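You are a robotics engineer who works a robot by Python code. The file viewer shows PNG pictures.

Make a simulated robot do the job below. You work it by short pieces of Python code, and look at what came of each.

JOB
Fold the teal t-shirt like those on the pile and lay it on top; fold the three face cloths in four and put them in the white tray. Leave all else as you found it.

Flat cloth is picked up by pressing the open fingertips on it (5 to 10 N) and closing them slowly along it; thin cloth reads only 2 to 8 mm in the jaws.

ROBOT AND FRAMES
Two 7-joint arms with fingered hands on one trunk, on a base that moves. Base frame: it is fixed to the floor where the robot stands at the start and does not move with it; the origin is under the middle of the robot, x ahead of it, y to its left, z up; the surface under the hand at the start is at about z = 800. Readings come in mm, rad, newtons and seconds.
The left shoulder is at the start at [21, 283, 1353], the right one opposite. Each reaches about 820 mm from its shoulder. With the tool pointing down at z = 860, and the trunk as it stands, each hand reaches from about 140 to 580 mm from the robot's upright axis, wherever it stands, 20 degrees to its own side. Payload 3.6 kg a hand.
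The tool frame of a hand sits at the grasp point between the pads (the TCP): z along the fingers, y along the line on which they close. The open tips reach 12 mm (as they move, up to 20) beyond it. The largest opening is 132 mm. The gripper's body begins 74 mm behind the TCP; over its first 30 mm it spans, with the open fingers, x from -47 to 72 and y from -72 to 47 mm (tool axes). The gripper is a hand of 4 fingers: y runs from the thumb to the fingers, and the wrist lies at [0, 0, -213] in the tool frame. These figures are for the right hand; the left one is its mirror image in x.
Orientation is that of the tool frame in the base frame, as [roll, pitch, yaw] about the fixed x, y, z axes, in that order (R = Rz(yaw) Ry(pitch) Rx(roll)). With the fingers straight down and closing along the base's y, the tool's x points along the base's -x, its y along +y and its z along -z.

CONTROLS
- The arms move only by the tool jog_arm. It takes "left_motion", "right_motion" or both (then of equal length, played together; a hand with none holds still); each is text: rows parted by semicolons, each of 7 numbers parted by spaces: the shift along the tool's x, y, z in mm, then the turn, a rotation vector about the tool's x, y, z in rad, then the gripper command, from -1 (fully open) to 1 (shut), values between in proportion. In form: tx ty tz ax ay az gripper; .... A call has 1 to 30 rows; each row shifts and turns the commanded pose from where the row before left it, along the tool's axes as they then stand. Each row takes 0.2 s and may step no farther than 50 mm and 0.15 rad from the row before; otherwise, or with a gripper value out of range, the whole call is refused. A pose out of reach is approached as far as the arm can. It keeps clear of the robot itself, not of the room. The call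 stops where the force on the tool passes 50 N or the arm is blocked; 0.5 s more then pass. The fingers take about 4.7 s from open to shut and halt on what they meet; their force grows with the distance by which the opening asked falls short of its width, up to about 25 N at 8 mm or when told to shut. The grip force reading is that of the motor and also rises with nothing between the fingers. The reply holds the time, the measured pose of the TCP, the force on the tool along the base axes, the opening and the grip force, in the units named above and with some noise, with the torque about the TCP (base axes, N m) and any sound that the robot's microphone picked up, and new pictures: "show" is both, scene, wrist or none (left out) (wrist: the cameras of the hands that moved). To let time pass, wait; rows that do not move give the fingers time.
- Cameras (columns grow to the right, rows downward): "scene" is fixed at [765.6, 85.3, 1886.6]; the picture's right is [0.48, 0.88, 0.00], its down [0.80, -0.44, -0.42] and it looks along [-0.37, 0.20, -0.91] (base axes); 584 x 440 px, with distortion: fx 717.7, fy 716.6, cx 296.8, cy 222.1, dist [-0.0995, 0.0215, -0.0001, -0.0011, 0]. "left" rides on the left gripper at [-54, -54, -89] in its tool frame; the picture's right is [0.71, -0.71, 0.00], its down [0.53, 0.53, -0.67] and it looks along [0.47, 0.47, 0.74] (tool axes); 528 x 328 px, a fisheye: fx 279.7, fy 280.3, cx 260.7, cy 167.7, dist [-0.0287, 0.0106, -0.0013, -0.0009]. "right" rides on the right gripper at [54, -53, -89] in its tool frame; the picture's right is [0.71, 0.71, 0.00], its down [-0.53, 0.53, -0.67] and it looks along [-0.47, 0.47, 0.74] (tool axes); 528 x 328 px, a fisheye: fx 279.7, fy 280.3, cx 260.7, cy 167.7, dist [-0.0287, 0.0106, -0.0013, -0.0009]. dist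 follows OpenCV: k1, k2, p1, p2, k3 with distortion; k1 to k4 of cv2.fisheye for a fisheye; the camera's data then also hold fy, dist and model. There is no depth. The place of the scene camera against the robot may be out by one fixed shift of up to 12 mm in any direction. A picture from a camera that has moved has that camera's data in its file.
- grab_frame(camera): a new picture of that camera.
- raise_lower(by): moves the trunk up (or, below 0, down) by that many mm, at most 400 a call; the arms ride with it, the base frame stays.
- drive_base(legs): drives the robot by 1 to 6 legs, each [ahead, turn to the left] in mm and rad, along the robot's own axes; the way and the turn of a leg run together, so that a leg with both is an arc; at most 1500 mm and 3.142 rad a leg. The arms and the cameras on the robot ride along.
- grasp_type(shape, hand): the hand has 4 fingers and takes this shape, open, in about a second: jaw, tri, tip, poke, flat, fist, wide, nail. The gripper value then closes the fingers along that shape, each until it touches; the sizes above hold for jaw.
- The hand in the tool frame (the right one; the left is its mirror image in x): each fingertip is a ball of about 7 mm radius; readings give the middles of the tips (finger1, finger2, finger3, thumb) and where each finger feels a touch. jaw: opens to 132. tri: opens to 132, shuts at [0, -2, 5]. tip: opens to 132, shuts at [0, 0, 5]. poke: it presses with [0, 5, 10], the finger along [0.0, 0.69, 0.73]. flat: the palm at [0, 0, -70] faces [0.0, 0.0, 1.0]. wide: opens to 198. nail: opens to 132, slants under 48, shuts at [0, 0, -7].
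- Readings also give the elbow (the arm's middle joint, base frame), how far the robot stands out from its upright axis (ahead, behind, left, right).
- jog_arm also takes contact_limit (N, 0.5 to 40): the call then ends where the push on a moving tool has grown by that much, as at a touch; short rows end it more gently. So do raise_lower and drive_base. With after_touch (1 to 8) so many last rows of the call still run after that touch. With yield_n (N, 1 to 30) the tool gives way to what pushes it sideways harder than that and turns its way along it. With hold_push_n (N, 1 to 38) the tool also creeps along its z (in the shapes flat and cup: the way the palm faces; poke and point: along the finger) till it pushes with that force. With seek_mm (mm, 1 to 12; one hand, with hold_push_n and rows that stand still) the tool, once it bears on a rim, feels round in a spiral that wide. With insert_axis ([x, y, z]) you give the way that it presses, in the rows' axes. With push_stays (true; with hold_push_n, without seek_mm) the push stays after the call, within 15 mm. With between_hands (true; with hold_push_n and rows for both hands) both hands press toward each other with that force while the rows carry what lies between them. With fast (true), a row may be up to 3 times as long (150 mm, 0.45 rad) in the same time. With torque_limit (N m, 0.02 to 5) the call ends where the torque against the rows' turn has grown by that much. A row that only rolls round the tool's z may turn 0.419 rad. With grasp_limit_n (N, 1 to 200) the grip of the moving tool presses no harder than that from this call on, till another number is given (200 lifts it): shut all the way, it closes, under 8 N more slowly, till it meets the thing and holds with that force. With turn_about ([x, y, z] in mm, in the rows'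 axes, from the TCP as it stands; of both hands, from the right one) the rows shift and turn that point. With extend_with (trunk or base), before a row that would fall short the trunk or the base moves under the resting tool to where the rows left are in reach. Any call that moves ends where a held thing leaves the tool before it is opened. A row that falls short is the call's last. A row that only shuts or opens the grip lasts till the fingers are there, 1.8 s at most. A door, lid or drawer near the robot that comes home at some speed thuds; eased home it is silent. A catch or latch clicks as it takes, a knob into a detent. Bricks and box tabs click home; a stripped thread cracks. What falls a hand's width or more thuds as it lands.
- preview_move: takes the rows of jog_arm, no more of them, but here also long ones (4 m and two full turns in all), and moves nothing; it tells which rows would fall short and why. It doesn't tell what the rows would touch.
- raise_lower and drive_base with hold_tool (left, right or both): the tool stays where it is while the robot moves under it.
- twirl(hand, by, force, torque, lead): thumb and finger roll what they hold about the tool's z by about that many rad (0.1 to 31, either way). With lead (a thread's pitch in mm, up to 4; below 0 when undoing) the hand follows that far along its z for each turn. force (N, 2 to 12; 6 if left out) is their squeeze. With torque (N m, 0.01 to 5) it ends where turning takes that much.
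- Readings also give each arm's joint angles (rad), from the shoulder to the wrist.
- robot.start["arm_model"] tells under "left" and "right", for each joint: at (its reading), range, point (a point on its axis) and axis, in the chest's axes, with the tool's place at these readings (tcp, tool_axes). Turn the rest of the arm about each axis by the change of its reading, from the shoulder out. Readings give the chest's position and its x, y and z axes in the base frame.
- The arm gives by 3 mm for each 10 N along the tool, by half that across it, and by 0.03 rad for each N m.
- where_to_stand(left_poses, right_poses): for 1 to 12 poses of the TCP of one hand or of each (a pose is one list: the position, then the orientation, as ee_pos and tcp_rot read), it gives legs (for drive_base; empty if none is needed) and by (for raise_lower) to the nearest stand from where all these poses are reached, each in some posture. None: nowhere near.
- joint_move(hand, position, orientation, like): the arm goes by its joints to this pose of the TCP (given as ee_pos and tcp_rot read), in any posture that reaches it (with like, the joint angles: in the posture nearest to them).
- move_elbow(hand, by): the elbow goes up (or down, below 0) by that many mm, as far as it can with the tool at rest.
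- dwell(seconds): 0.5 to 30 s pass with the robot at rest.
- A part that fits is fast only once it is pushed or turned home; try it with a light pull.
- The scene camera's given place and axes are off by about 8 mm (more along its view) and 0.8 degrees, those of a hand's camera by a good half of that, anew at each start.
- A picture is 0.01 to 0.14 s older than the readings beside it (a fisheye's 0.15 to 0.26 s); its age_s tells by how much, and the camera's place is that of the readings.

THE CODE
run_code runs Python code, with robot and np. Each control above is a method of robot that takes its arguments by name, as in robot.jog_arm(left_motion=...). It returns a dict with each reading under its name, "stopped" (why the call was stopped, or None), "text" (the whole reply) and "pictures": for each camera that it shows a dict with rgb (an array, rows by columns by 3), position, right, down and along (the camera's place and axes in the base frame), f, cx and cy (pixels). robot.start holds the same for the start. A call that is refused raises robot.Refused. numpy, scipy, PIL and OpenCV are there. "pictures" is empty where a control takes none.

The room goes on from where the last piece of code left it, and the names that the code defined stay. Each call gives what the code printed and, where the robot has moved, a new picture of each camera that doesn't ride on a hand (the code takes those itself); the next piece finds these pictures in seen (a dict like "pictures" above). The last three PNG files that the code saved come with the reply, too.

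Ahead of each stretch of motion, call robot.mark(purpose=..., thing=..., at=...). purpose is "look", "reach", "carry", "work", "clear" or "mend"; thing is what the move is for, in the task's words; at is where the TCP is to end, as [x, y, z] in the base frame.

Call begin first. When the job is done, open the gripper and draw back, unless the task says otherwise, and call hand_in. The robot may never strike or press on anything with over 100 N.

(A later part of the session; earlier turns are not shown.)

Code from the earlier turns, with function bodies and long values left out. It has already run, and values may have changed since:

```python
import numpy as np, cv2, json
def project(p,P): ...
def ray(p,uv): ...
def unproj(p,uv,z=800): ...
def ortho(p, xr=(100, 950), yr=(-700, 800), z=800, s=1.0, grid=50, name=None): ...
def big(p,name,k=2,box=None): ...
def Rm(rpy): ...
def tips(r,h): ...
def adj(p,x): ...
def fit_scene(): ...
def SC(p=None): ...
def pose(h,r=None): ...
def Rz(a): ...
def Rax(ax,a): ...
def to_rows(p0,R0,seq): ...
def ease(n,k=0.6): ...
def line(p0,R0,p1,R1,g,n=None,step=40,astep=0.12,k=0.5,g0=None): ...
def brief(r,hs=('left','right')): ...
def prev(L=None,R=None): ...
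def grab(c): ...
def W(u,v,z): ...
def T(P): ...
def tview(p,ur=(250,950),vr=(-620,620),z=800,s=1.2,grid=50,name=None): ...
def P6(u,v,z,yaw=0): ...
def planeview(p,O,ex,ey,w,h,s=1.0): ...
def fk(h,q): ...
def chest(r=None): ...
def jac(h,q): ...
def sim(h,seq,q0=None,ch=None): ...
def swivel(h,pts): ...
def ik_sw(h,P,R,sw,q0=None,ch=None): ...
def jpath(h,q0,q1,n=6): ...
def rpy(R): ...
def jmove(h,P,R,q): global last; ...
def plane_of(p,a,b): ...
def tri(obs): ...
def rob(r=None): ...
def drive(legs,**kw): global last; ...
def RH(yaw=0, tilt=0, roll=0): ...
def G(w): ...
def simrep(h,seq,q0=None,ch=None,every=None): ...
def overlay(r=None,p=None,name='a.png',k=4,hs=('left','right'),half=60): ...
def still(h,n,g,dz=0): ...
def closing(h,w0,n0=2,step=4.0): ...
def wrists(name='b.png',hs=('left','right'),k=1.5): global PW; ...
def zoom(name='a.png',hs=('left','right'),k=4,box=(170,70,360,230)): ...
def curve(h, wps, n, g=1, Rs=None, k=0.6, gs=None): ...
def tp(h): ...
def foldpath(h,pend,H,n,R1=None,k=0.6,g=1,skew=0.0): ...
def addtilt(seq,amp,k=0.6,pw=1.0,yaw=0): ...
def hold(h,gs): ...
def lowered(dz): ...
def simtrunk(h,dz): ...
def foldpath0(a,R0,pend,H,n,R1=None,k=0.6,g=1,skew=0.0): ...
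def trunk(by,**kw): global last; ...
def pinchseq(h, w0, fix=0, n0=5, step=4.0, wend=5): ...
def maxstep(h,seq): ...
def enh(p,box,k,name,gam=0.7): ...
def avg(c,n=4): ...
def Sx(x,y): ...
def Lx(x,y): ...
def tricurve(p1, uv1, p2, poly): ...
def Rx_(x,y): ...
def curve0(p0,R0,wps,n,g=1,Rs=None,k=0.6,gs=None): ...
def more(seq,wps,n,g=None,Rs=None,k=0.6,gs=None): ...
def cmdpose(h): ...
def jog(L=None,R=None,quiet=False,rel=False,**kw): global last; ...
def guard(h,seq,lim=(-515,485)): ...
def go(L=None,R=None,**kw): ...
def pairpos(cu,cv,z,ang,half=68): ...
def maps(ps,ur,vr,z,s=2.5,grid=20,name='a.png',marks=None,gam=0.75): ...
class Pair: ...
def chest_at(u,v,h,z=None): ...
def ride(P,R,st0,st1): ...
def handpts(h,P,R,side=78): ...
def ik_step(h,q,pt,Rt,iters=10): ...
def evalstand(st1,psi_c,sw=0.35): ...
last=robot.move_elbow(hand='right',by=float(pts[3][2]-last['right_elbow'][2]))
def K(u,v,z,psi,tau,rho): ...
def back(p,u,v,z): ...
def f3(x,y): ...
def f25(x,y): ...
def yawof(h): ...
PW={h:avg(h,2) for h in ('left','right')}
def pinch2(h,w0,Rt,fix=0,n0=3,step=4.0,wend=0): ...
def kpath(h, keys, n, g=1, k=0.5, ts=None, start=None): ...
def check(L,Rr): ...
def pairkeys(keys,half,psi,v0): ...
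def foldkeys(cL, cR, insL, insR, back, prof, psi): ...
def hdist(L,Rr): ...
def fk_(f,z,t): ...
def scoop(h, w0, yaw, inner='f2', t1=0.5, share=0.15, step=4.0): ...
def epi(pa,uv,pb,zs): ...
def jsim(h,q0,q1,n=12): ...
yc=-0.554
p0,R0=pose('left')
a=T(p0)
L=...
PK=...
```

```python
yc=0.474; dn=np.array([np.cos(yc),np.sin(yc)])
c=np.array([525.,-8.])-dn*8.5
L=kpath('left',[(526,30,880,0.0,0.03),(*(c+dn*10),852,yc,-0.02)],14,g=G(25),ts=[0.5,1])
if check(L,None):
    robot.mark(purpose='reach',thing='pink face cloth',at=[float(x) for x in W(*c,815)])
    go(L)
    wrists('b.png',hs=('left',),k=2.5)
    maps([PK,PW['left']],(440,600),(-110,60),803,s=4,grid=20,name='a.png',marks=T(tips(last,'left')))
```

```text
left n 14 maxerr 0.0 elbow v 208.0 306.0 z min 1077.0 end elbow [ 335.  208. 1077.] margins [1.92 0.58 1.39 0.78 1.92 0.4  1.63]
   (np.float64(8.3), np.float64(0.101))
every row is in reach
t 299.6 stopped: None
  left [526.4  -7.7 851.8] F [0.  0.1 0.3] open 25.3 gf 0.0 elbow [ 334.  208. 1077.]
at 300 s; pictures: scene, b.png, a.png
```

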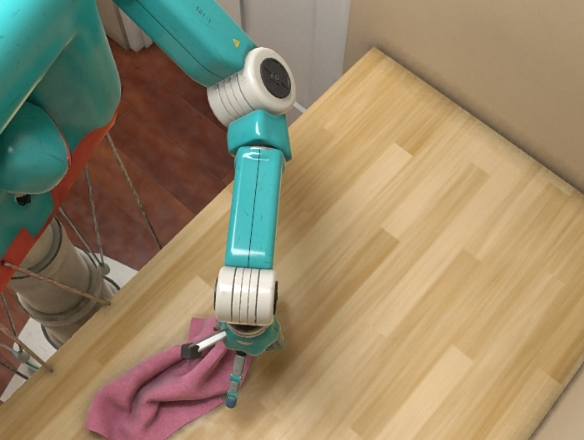

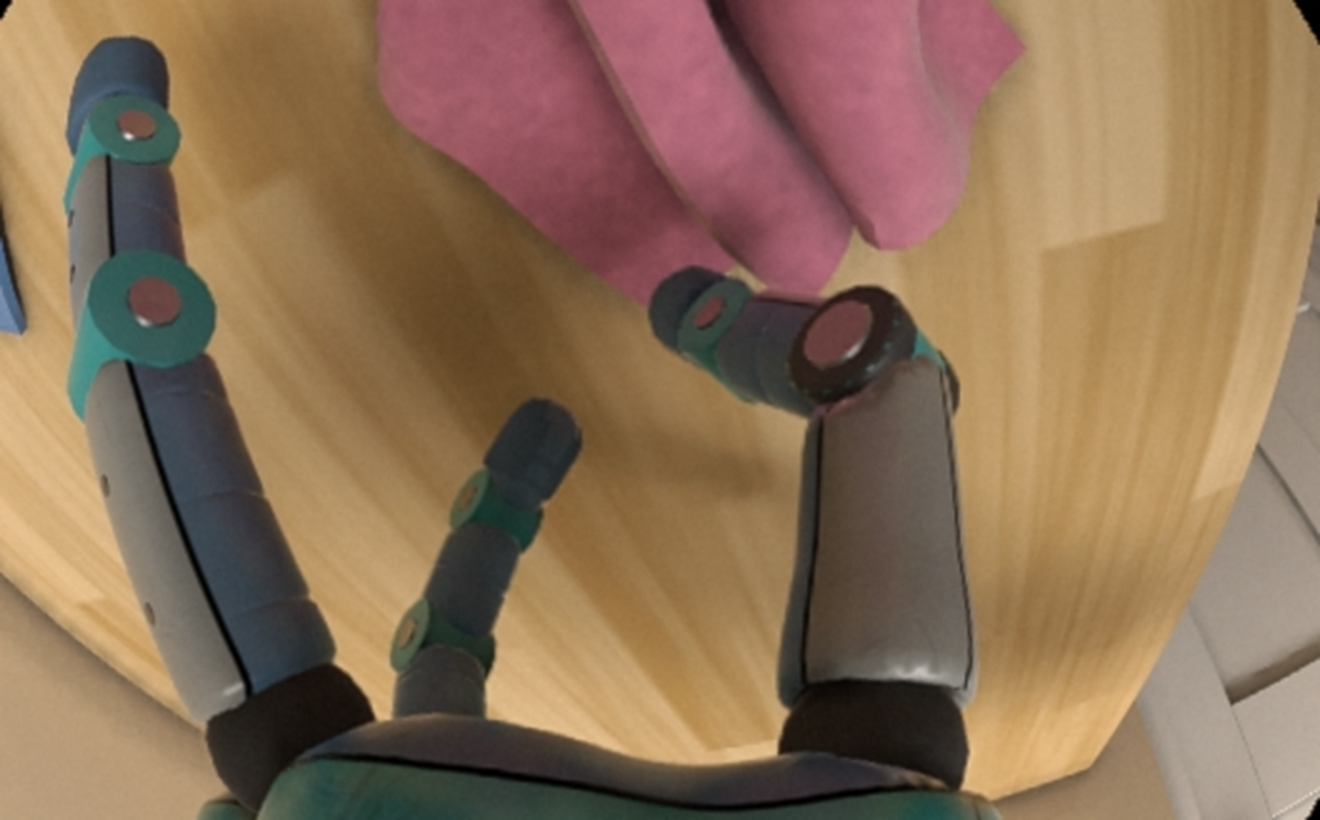

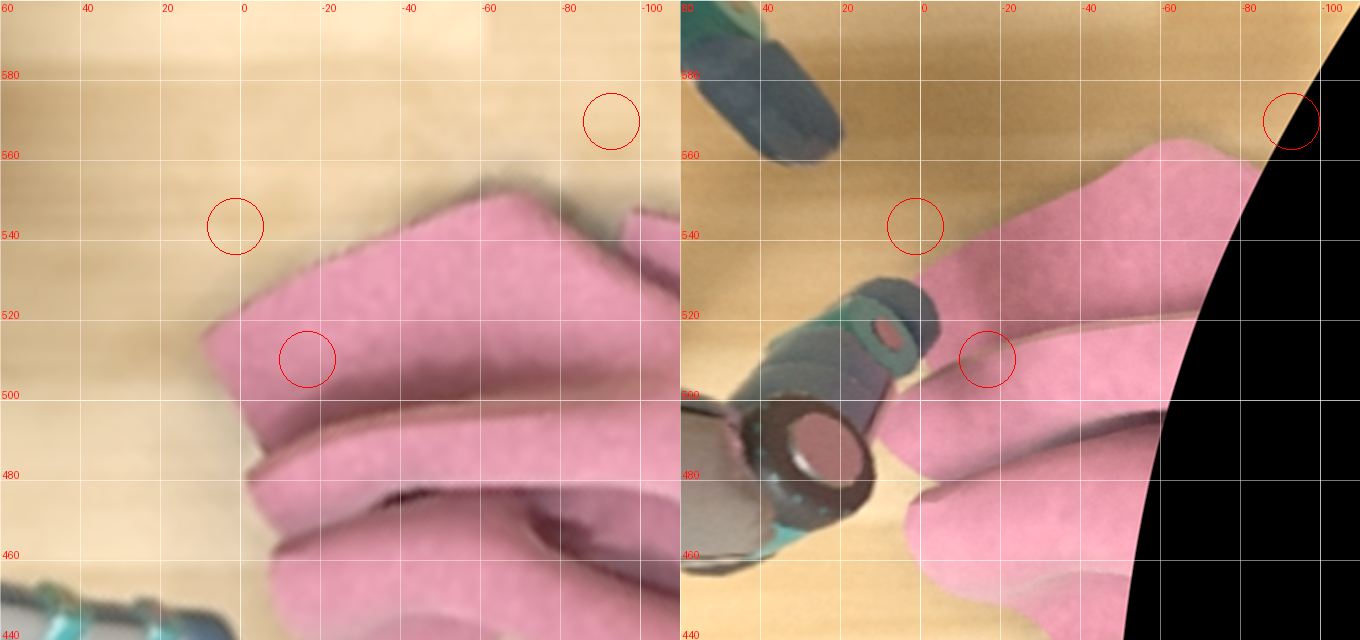

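```python
L=kpath('left',[(527,-11,832,yc,-0.02),(524.5,-13,820,yc,-0.02)],6,g=G(25))
go(L)
jog(hold('left',[G(25)]*5),rel=True,hold_push_n=7)
print(T(tips(last,'left')).round(1), last.get('left_touch'))
wrists('b.png',hs=('left',),k=2.5)
maps([PW['left']],(480,570),(-60,40),804,s=7,grid=10,name='a.png',marks=T(tips(last,'left')))
```

```text
t 301.1 stopped: None
  left [524.6 -13.2 820.7] F [ 0.1 -0.4  0.2] open 25.3 gf 0.0 elbow [ 328.  198. 1068.]
t 302.3 stopped: None
  left [524.3 -13.4 816.1] F [-0.7  0.7  6.1] open 26.0 gf 0.1 elbow [ 329.  195. 1068.]
[[567.6 -98.5 825.8]
 [541.3  -4.7 811.1]
 [481.6  69.5 821.7]
 [508.2 -21.5 811.7]] None
at 302 s; pictures: scene, b.png, a.png
```

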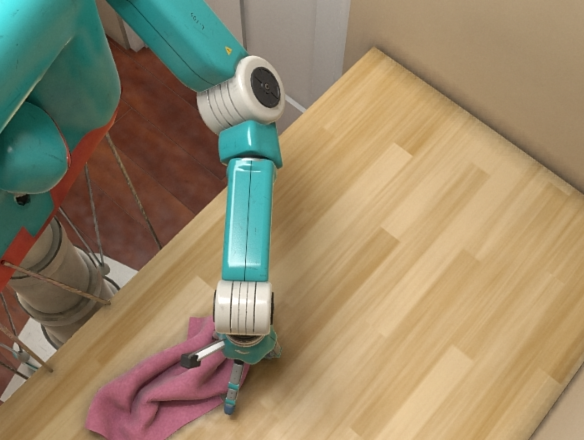

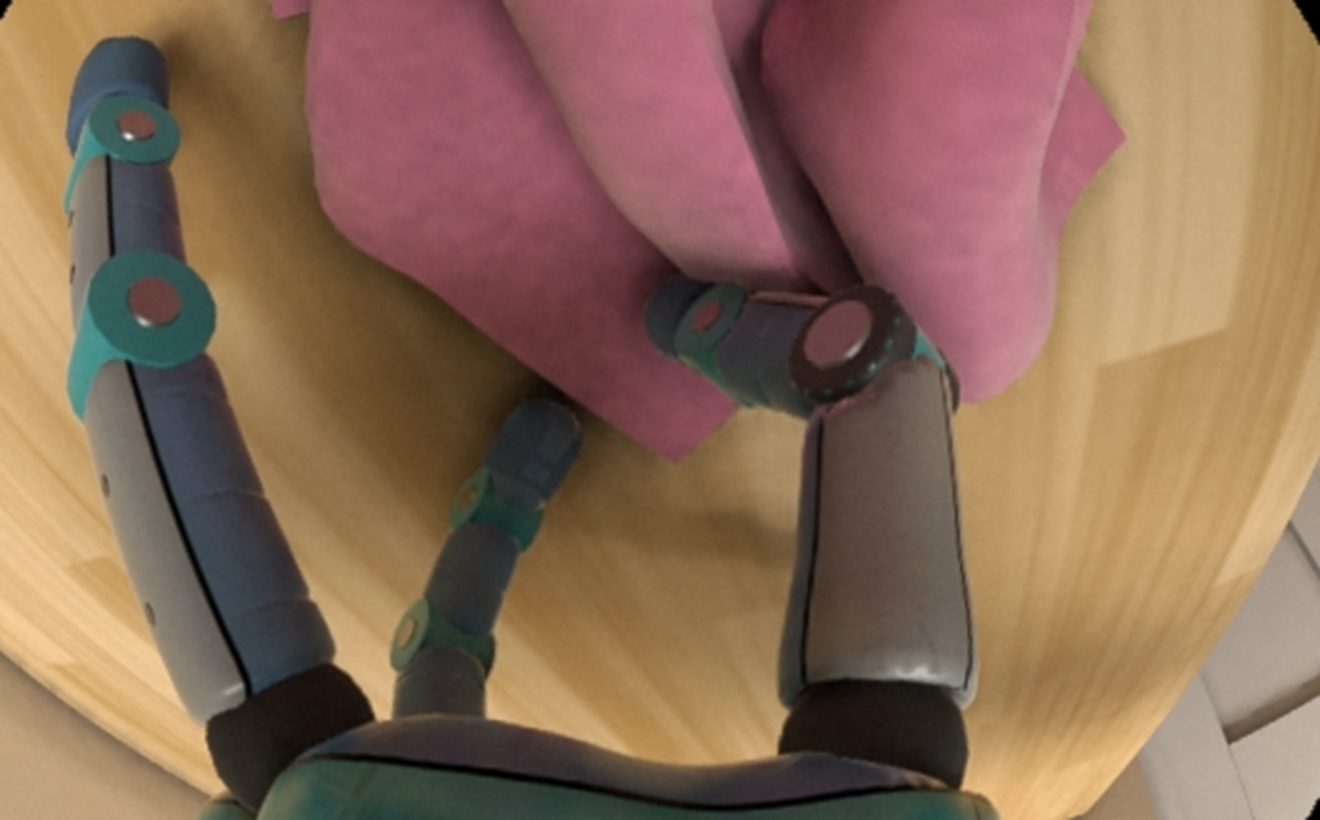

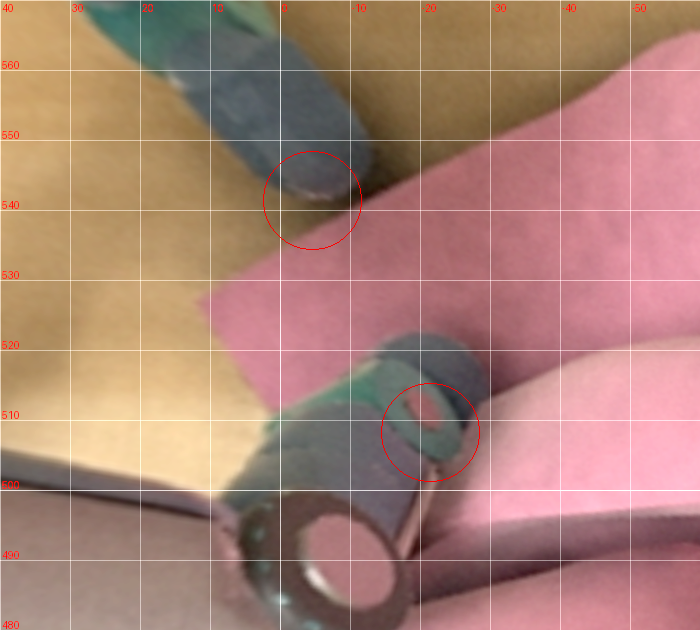

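```python
jog(pinch2('left',25,RH(yc,-0.045),fix=0.3,n0=2,step=3.0),rel=True,hold_push_n=7)
print(T(tips(last,'left')).round(1), last.get('left_touch'))
wrists('b.png',hs=('left',),k=2.5)
```

```text
t 305.4 stopped: None
  left [526.6 -12.8 812.3] F [-1.1 -1.4  5.4] open 14.5 gf 24.7 elbow [ 330.  193. 1069.]
[[562.5 -83.4 809.4]
 [533.5  -9.1 810. ]
 [489.2  61.7 812.4]
 [522.2 -15.4 811.2]] None
at 305 s; pictures: scene, b.png
```

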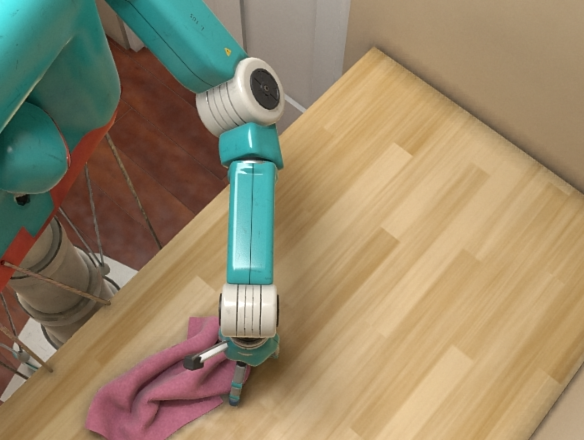

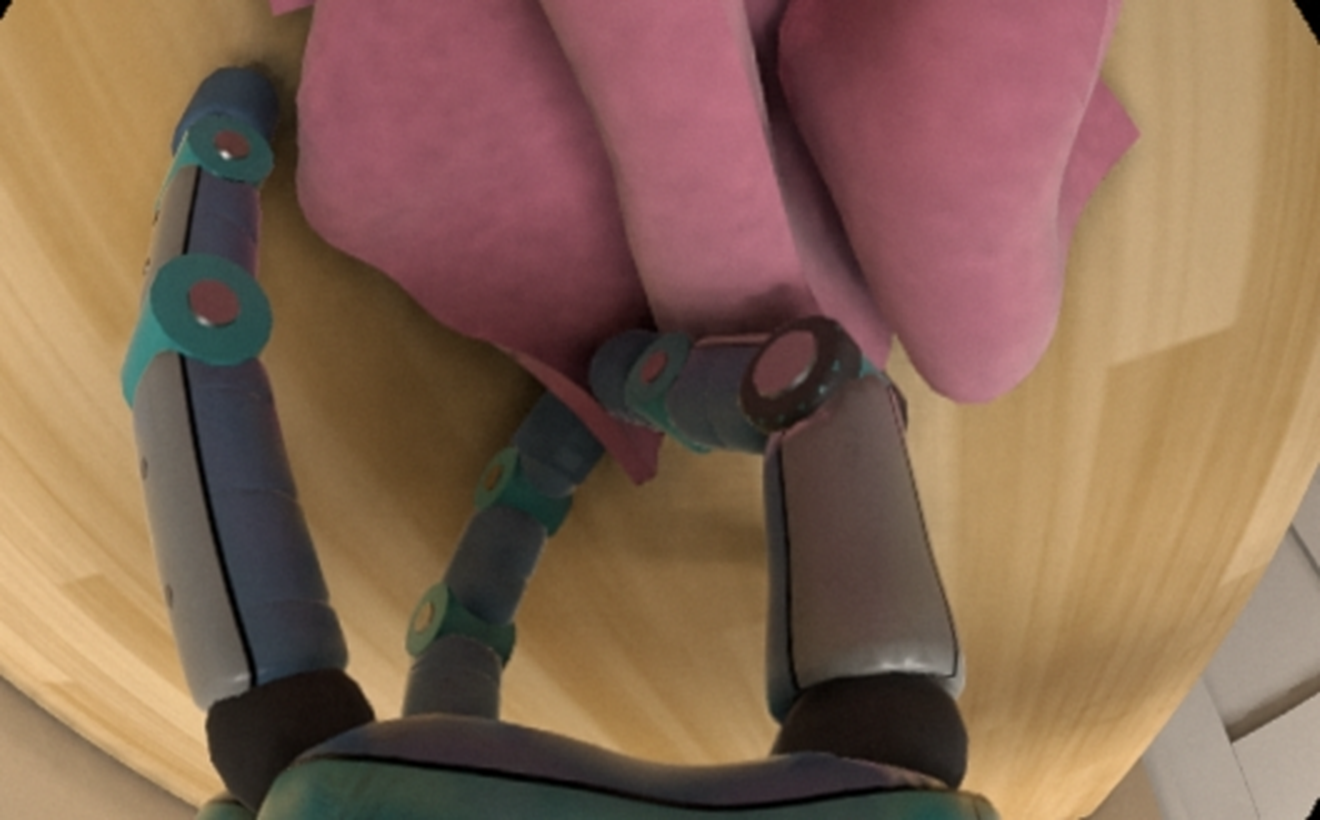

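```python
L=kpath('left',[(526,-10,850,yc,0),(522,25,895,0.4,0.02),(515,115,905,0.25,0.05)],16,g=1)
if check(L,None):
    robot.mark(purpose='work',thing='pink face cloth',at=[float(x) for x in L[-1][0]])
    go(L)
    wrists('b.png'); p=avg('scene',8); PK=p
    maps([p],(370,620),(-250,160),805,s=3.5,grid=20,name='a.png',marks=T(tips(last,'left')))
```

```text
left n 16 maxerr 0.0 elbow v 194.0 315.0 z min 1069.0 end elbow [ 299.  315. 1107.] margins [1.9  0.53 1.47 0.74 1.99 0.31 1.62]
   (np.float64(16.6), np.float64(0.025))
every row is in reach
t 309.0 stopped: None
  left [515.  115.7 905.7] F [0.  0.1 0.1] open 12.8 gf 24.8 elbow [ 300.  317. 1106.]
at 309 s; pictures: scene, b.png, a.png
```

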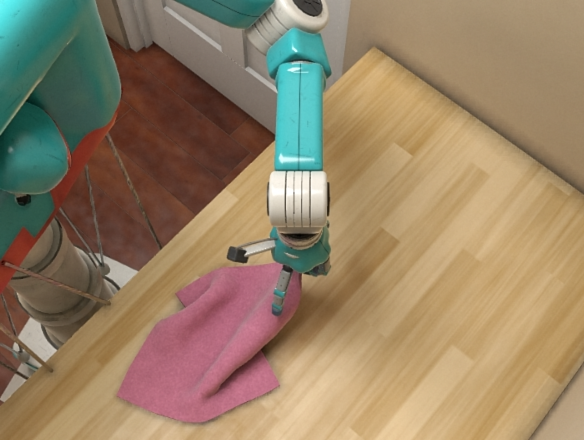

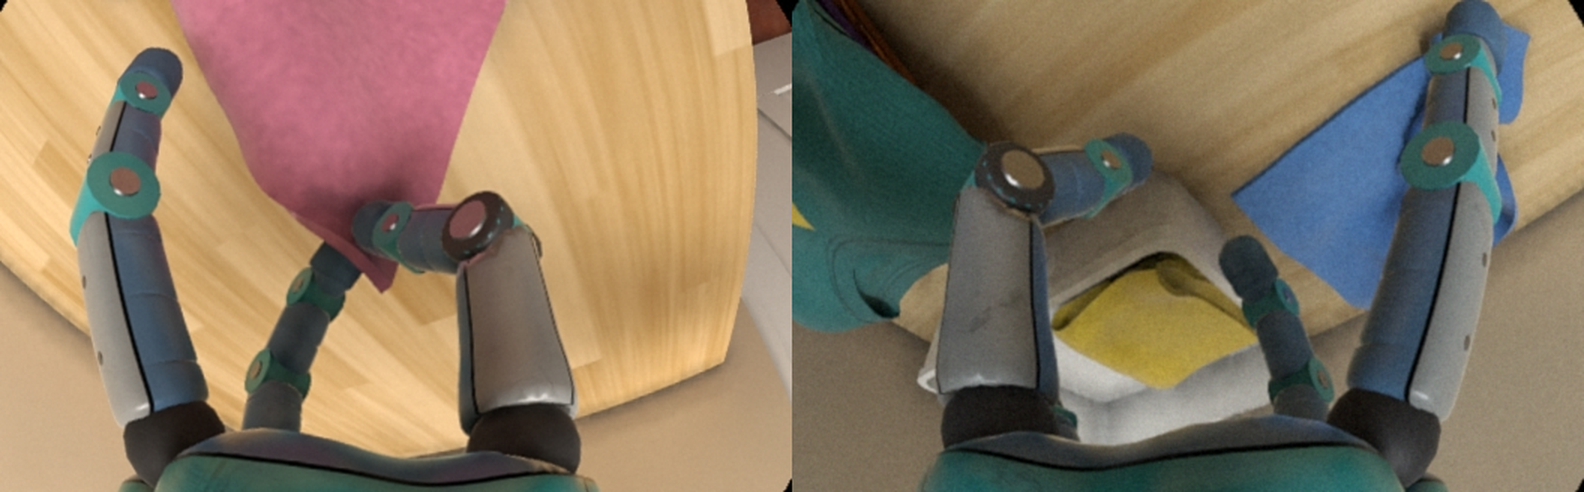

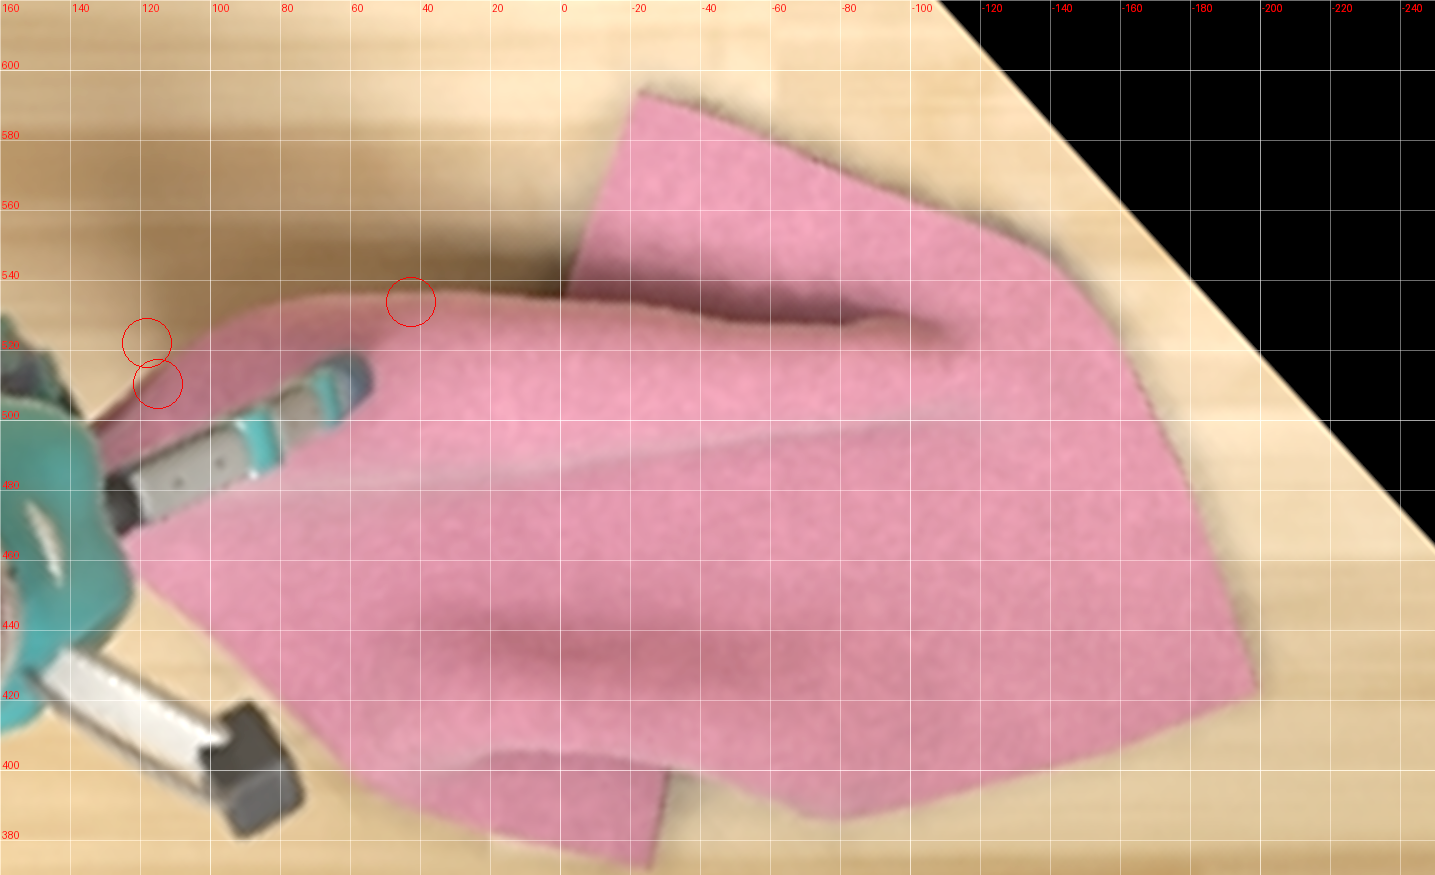

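```python
L=kpath('left',[(455,110,890,0.45,0.05),(402,108,860,0.6,0.03)],20,g=1,ts=[0.35,1])
Rr=kpath('right',[(625,-150,895,0.55,0.08),(580,-45,875,0.98,0.0)],20,g=G(26),ts=[0.55,1])
print(hdist(L,Rr))
if check(L,Rr):
    robot.mark(purpose='reach',thing='pink face cloth',at=[float(x) for x in W(572,-20,815)])
    go(L,Rr)
    wrists('b.png'); p=avg('scene',6); PK=p
    maps([p,PW['right']],(330,640),(-220,140),805,s=2.2,grid=20,name='a.png',marks=T(tips(last,'right')))
```

```text
[205. 199. 192. 184. 176. 167. 158. 148. 138. 128. 119. 109.  99.  88.
  78.  69.  60.  51.  45.  39.]
left n 20 maxerr 0.0 elbow v 317.0 328.0 z min 1060.0 end elbow [ 212.  327. 1060.] margins [1.6  0.96 1.54 0.44 1.99 0.3  1.46]
   (np.float64(9.3), np.float64(0.033))
right n 20 maxerr 0.0 elbow v -393.0 -277.0 z min 993.0 end elbow [ 416. -277. 1036.] margins [1.37 0.25 2.1  0.59 2.73 0.04 2.78]
   (np.float64(15.4), np.float64(0.061))
  dist [409. 389. 362. 331. 300. 268. 242.]
every row is in reach
t 313.6 stopped: None
  left [402.1 108.3 859.6] F [0.  0.  0.1] open 12.5 gf 25.7 elbow [ 211.  325. 1060.]
  right [580.  -45.2 874.1] F [-0.2 -0.3  0.5] open 25.5 gf 0.0 elbow [ 432. -288. 1041.]
at 314 s; pictures: scene, b.png, a.png
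```

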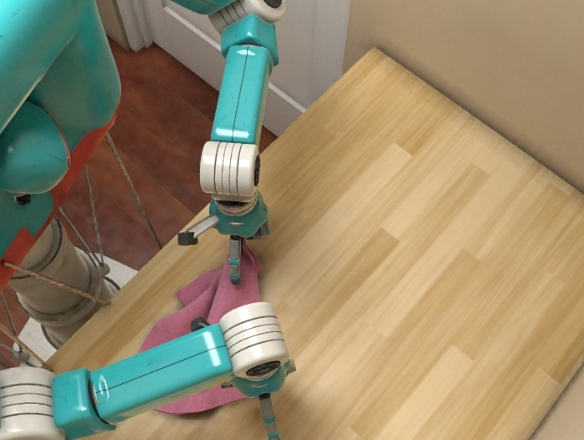

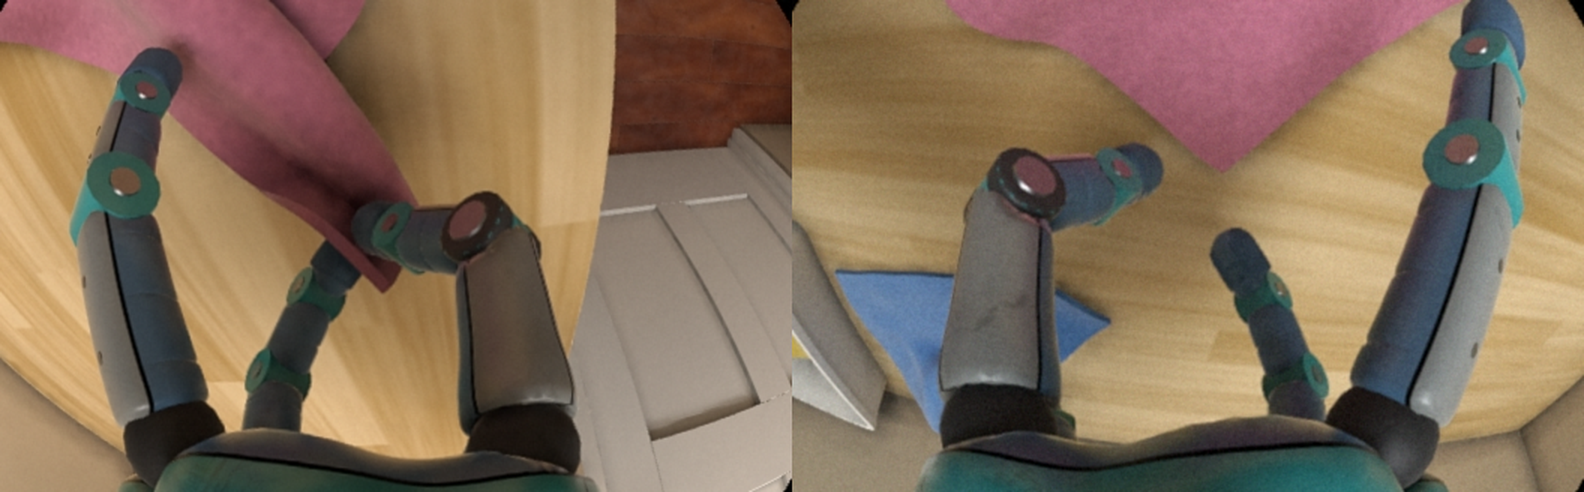

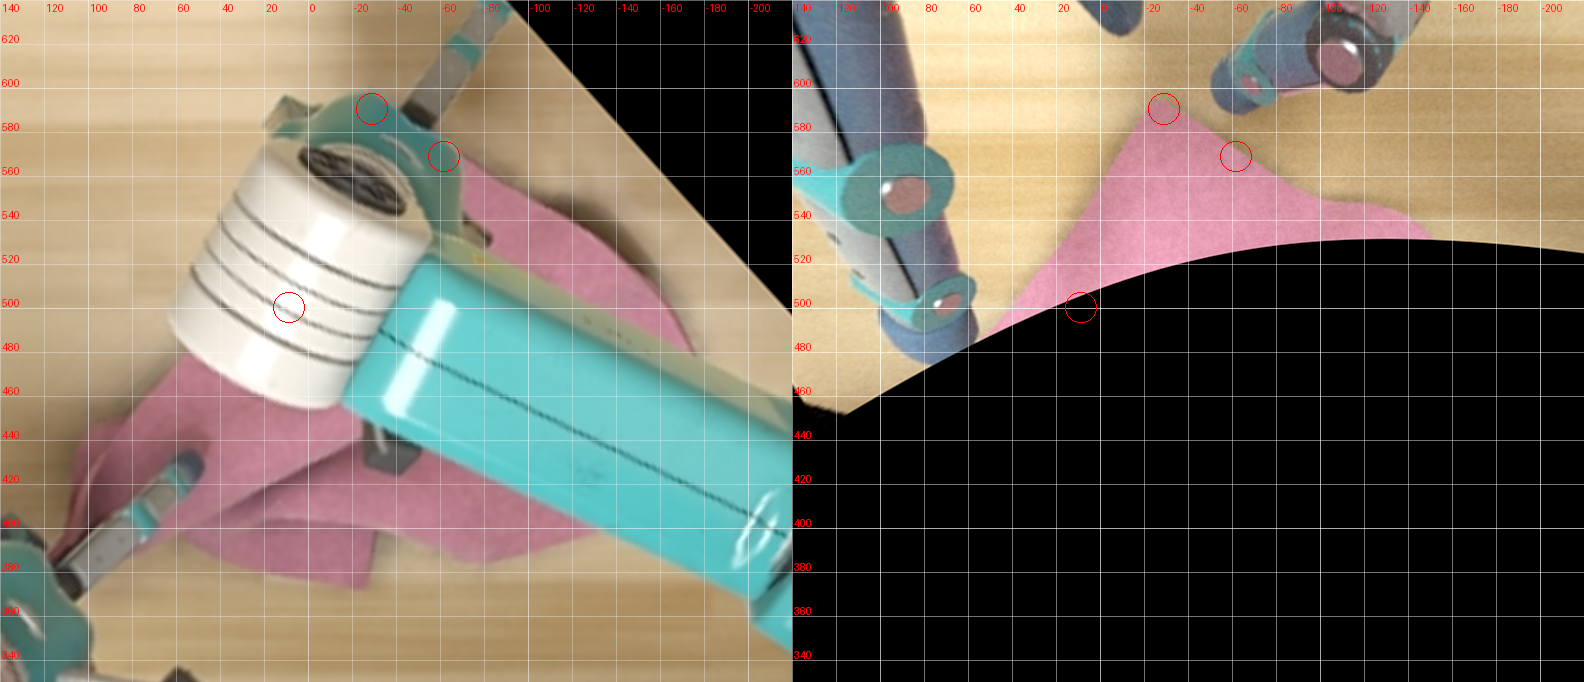

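```python
yr=1.017
Rr=kpath('right',[(574,-25,845,yr,-0.02),(572.4,-21.6,820,yr,-0.02)],8,g=G(25))
if check(None,Rr):
    go(None,Rr)
    jog(None,hold('right',[G(25)]*5),rel=True,hold_push_n=7)
    print(T(tips(last,'right')).round(1), last.get('right_touch'))
    wrists('b.png',hs=('right',),k=2.5)
    maps([PW['right']],(530,620),(-70,30),804,s=7,grid=10,name='a.png',marks=T(tips(last,'right')))
```

```text
right n 8 maxerr 0.0 elbow v -285.0 -267.0 z min 1042.0 end elbow [ 428. -267. 1049.] margins [1.72 0.25 1.98 1.05 2.62 0.19 2.93]
   (np.float64(9.4), np.float64(0.012))
every row is in reach
t 315.5 stopped: None
  right [572.8 -21.1 820. ] F [-0.7 -0.1  0.8] open 24.6 gf 0.2 elbow [ 442. -276. 1053.]
t 316.7 stopped: None
  right [573.  -21.8 815.4] F [-0.1 -0.8  5. ] open 26.0 gf 0.1 elbow [ 443. -275. 1053.]
[[491.5  29.  824.5]
 [582.6  -5.5 810.3]
 [653.6 -73.1 823.6]
 [563.7 -38.1 810.7]] None
at 317 s; pictures: scene, b.png, a.png
```

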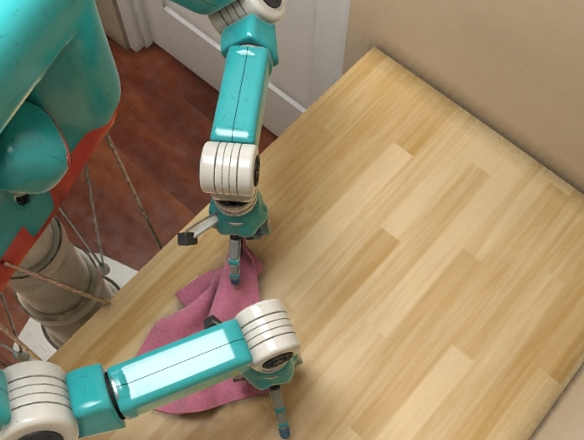

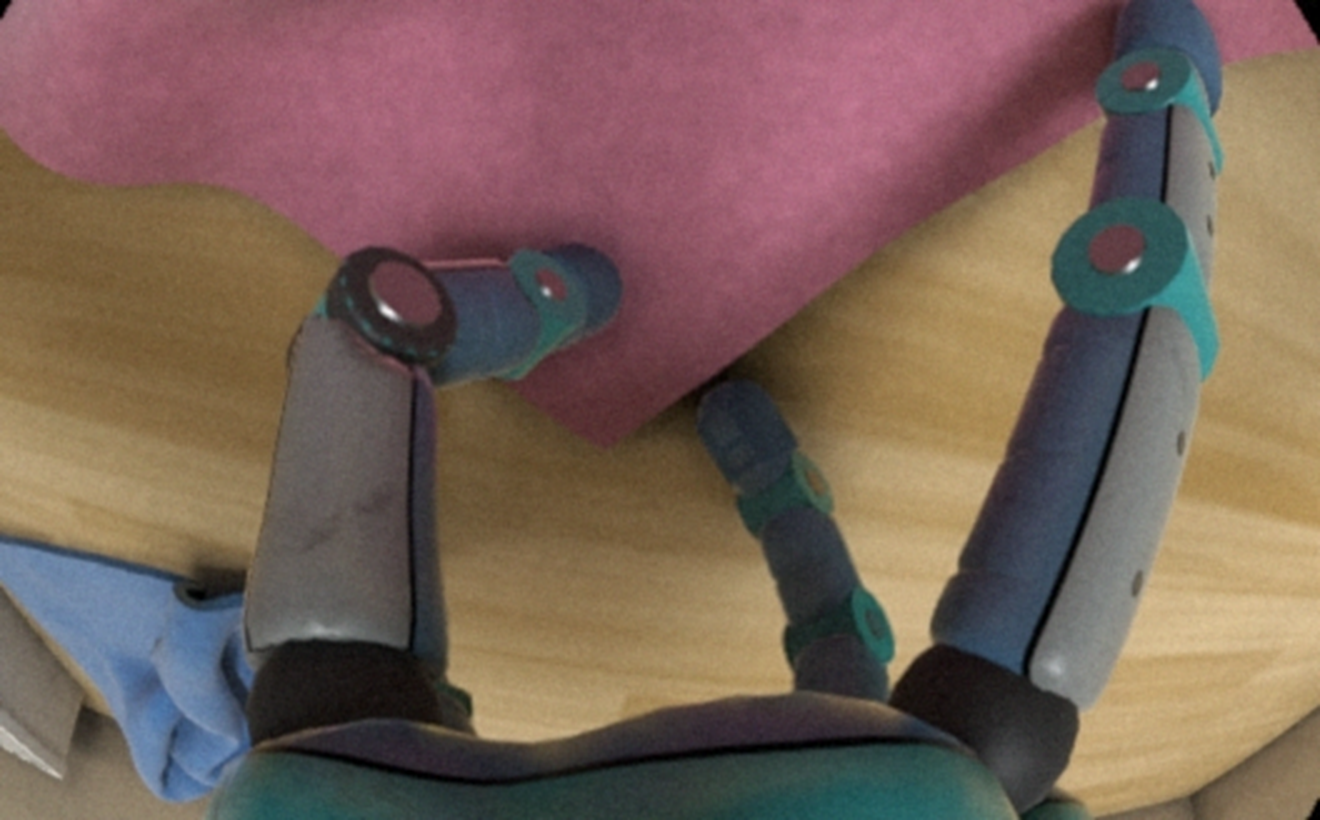

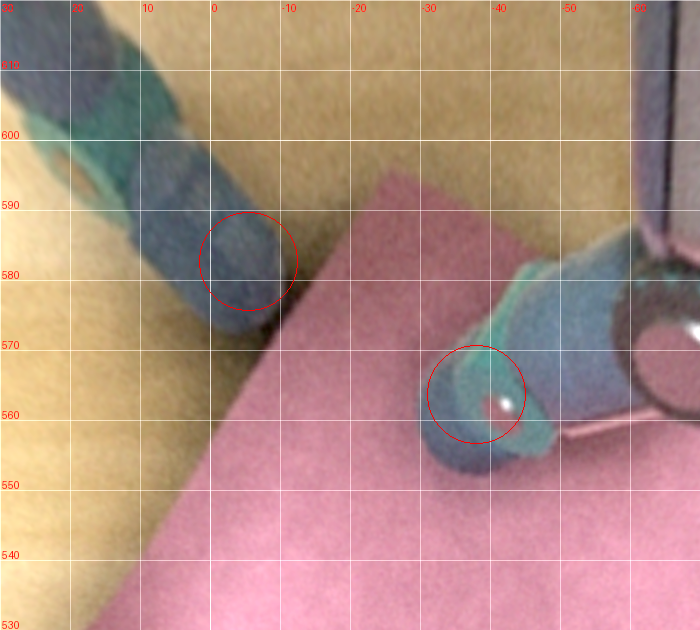

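```python
jog(None,pinch2('right',25,RH(yr,-0.045),fix=0.3,n0=2,step=3.0),rel=True,hold_push_n=7)
print(T(tips(last,'right')).round(1), last.get('right_touch'))
wrists('b.png')
```

```text
t 319.6 stopped: None
  right [573.9 -18.5 812.3] F [-0.4 -1.4  8.1] open 13.9 gf 25.1 elbow [ 445. -265. 1060.]
[[506.1  23.3 810.5]
 [576.7 -13.7 810.4]
 [640.3 -58.6 808.2]
 [570.5 -24.8 811.9]] None
at 320 s; pictures: scene, b.png
```

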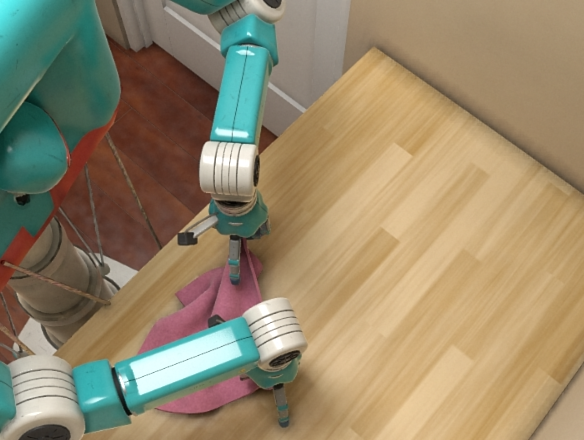

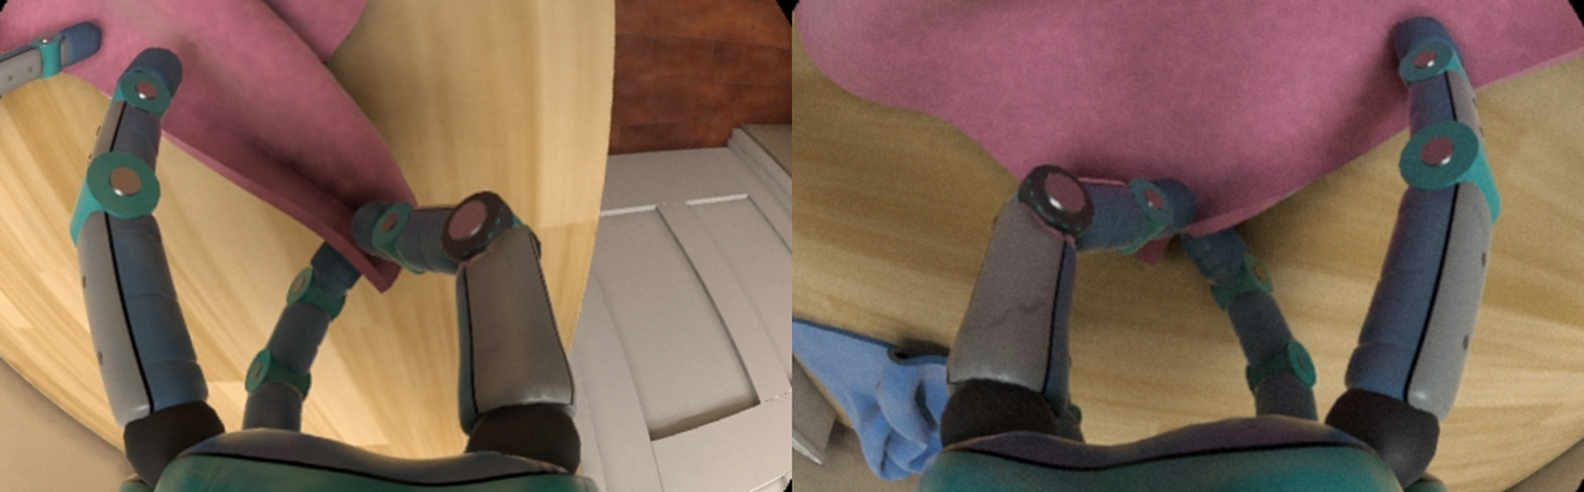

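```python
def pk(u,v,z,ang,tl,half,dz=0,dyl=0,dyr=0):
    n=np.array([-np.sin(ang),np.cos(ang)]); hh=np.sqrt(half**2-(dz/2)**2)
    return (u+hh*n[0],v+hh*n[1],z+dz/2,ang+dyl,tl),(u-hh*n[0],v-hh*n[1],z-dz/2,ang+dyr,tl)
ks=[pk(497,46,875,0.88,0.08,107,25,-0.2,0.05),pk(535,50,945,0.62,0.4,106.5,8,-0.08),pk(590,55,1020,0.33,0.72,106.5),pk(630,57,1072,0.153,0.95,106.5)]
ts=[0.16,0.44,0.75,1]
L=kpath('left',[k[0] for k in ks],24,ts=ts); Rr=kpath('right',[k[1] for k in ks],24,ts=ts)
print(check(L,Rr)); print(hdist(L,Rr))
KL,KR=pairkeys([(612,1042,.9),(565,1000,.75),(505,955,.55),(452,922,.4)],106.5,0.153,55)
L2=kpath('left',KL,16,start=L[-1][:2]); R2=kpath('right',KR,16,start=Rr[-1][:2])
simrep('left',L+L2); simrep('right',Rr+R2)
```

```text
left n 24 maxerr 0.0 elbow v 325.0 376.0 z min 1060.0 end elbow [ 284.  376. 1167.] margins [1.6  1.01 1.53 0.3  2.2  0.19 1.38]
   (np.float64(19.5), np.float64(0.066))
right n 24 maxerr 0.0 elbow v -328.0 -269.0 z min 1021.0 end elbow [ 432. -310. 1033.] margins [1.61 0.29 1.83 0.56 2.4  0.24 2.14]
   (np.float64(15.0), np.float64(0.083))
  dist [218. 215. 213. 213. 213. 213. 213. 213.]
every row is in reach
True
[53. 49. 43. 37. 31. 29. 26. 23. 20. 16. 13. 12. 10.  9.  8.  7.  7.  7.
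  7.  7.  7.  7.  7.  7.]
left n 40 maxerr 0.0 elbow v 325.0 378.0 z min 1060.0 end elbow [ 220.  378. 1118.] margins [1.6  1.01 1.4  0.2  2.2  0.19 1.38]
right n 40 maxerr 0.0 elbow v -336.0 -269.0 z min 988.0 end elbow [ 310. -336.  988.] margins [1.27 0.29 1.65 0.51 2.4  0.08 2.05]
at 320 s; pictures: scene
```

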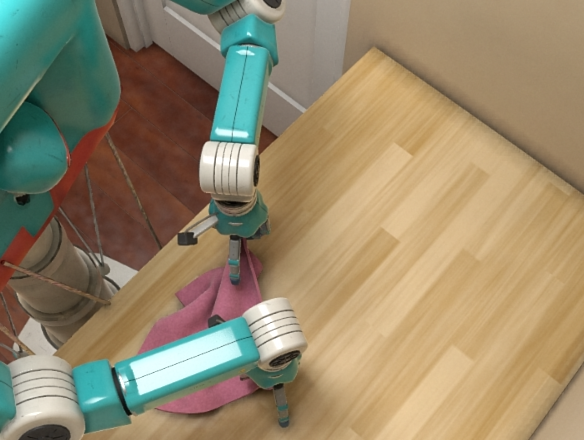

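```python
robot.mark(purpose='work',thing='pink face cloth',at=[float(x) for x in Rr[-1][0]])
go(L,Rr)
wrists('b.png'); p=avg('scene',4); enh(p,(220,170,460,440),4,'a.png')
```

```text
t 324.9 stopped: None
  left [ 614.9  162.5 1071.7] F [-2.6  2.4 -1.8] open 12.1 gf 24.8 elbow [ 285.  377. 1170.]
  right [ 646.3  -48.  1072.8] F [-0.4 -0.1 -0.4] open 13.2 gf 25.6 elbow [ 435. -309. 1034.]
at 330 s; pictures: scene, b.png, a.png
```

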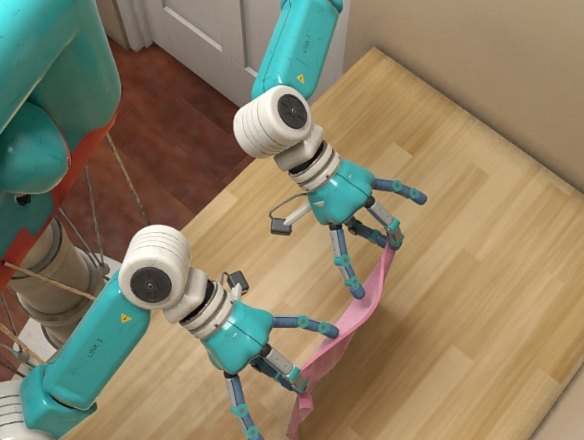

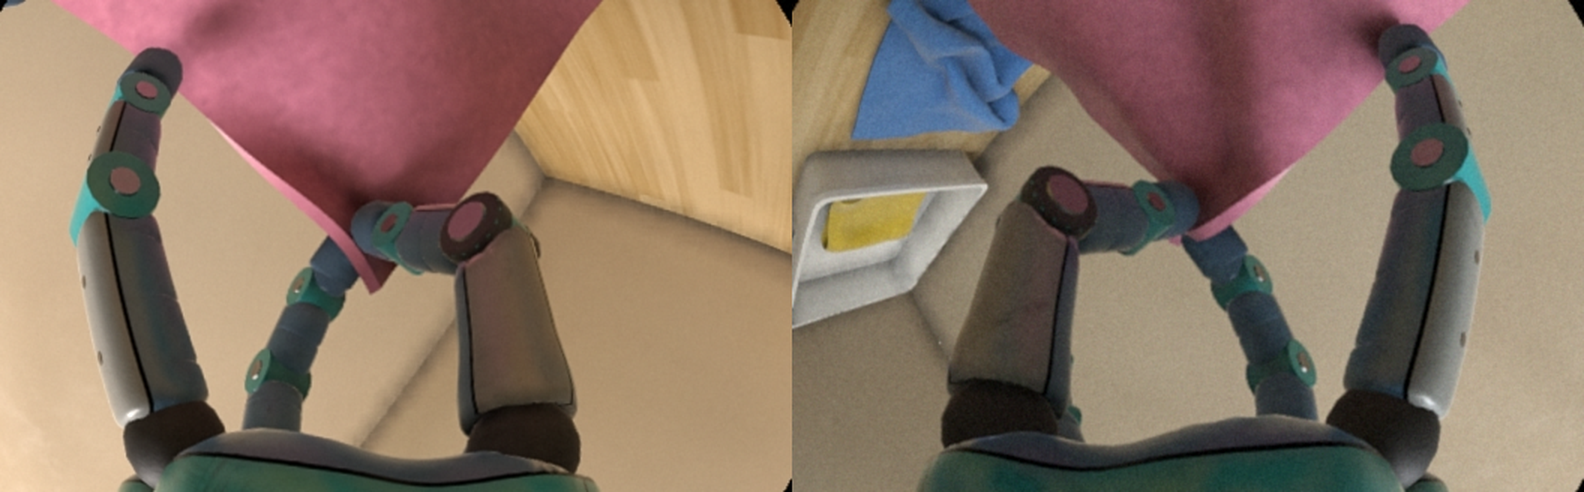

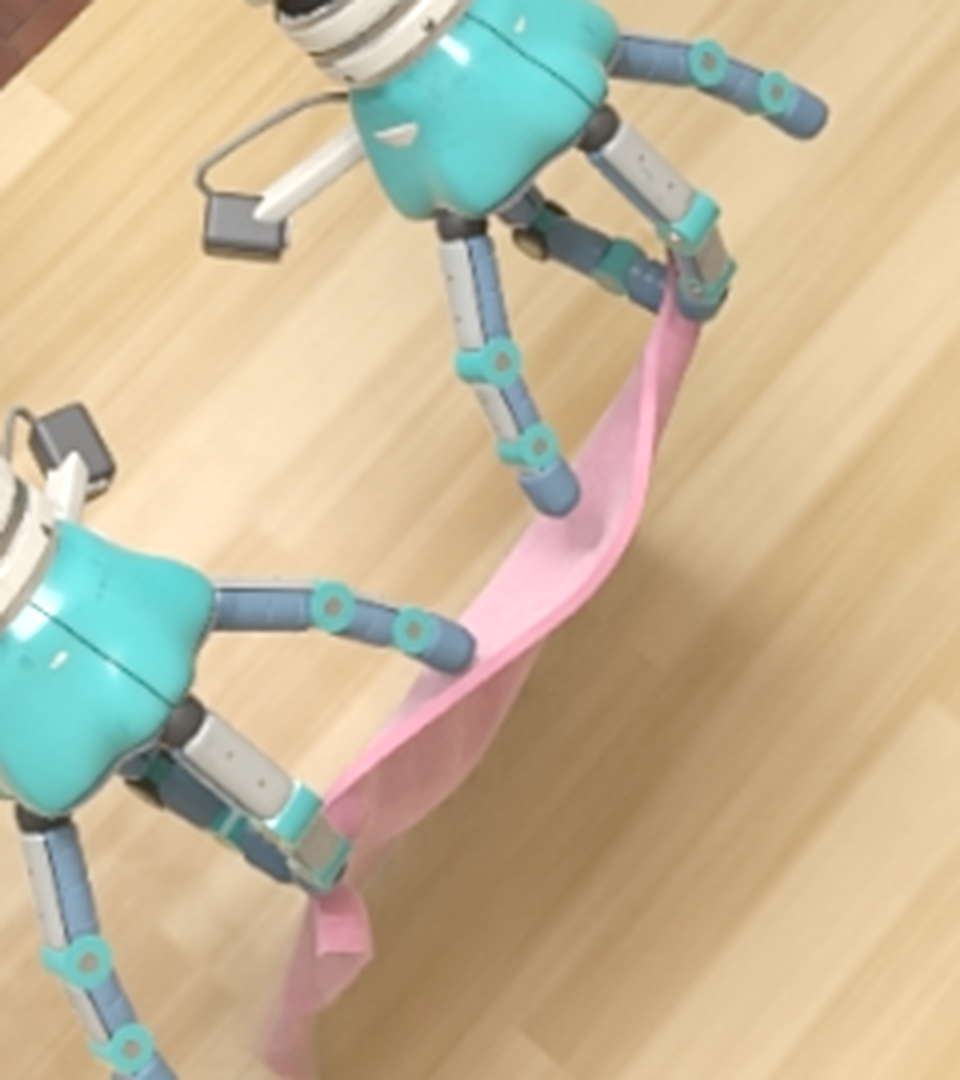

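```python
L2=kpath('left',KL,18); R2=kpath('right',KR,18)
if check(L2,R2):
    go(L2,R2)
    wrists('b.png'); p=avg('scene',6)
    maps([p],(400,680),(-130,240),803,s=3.5,grid=20,name='a.png')
```

```text
left n 18 maxerr 0.0 elbow v 377.0 380.0 z min 1119.0 end elbow [ 222.  379. 1119.] margins [1.75 1.21 1.39 0.2  2.4  0.47 1.68]
   (np.float64(16.9), np.float64(0.045))
right n 18 maxerr 0.0 elbow v -336.0 -311.0 z min 988.0 end elbow [ 311. -336.  988.] margins [1.27 0.31 1.65 0.51 2.4  0.07 2.05]
   (np.float64(17.0), np.float64(0.045))
  dist [213. 213. 213. 213. 213. 213.]
every row is in reach
t 334.4 stopped: None
  left [434.4 132.9 922.6] F [-0.6  1.2 -0.6] open 12.1 gf 25.1 elbow [ 222.  379. 1119.]
  right [467.8 -76.6 922.1] F [-0.2  0.2 -0.2] open 13.2 gf 24.6 elbow [ 313. -336.  988.]
at 335 s; pictures: scene, b.png, a.png
```

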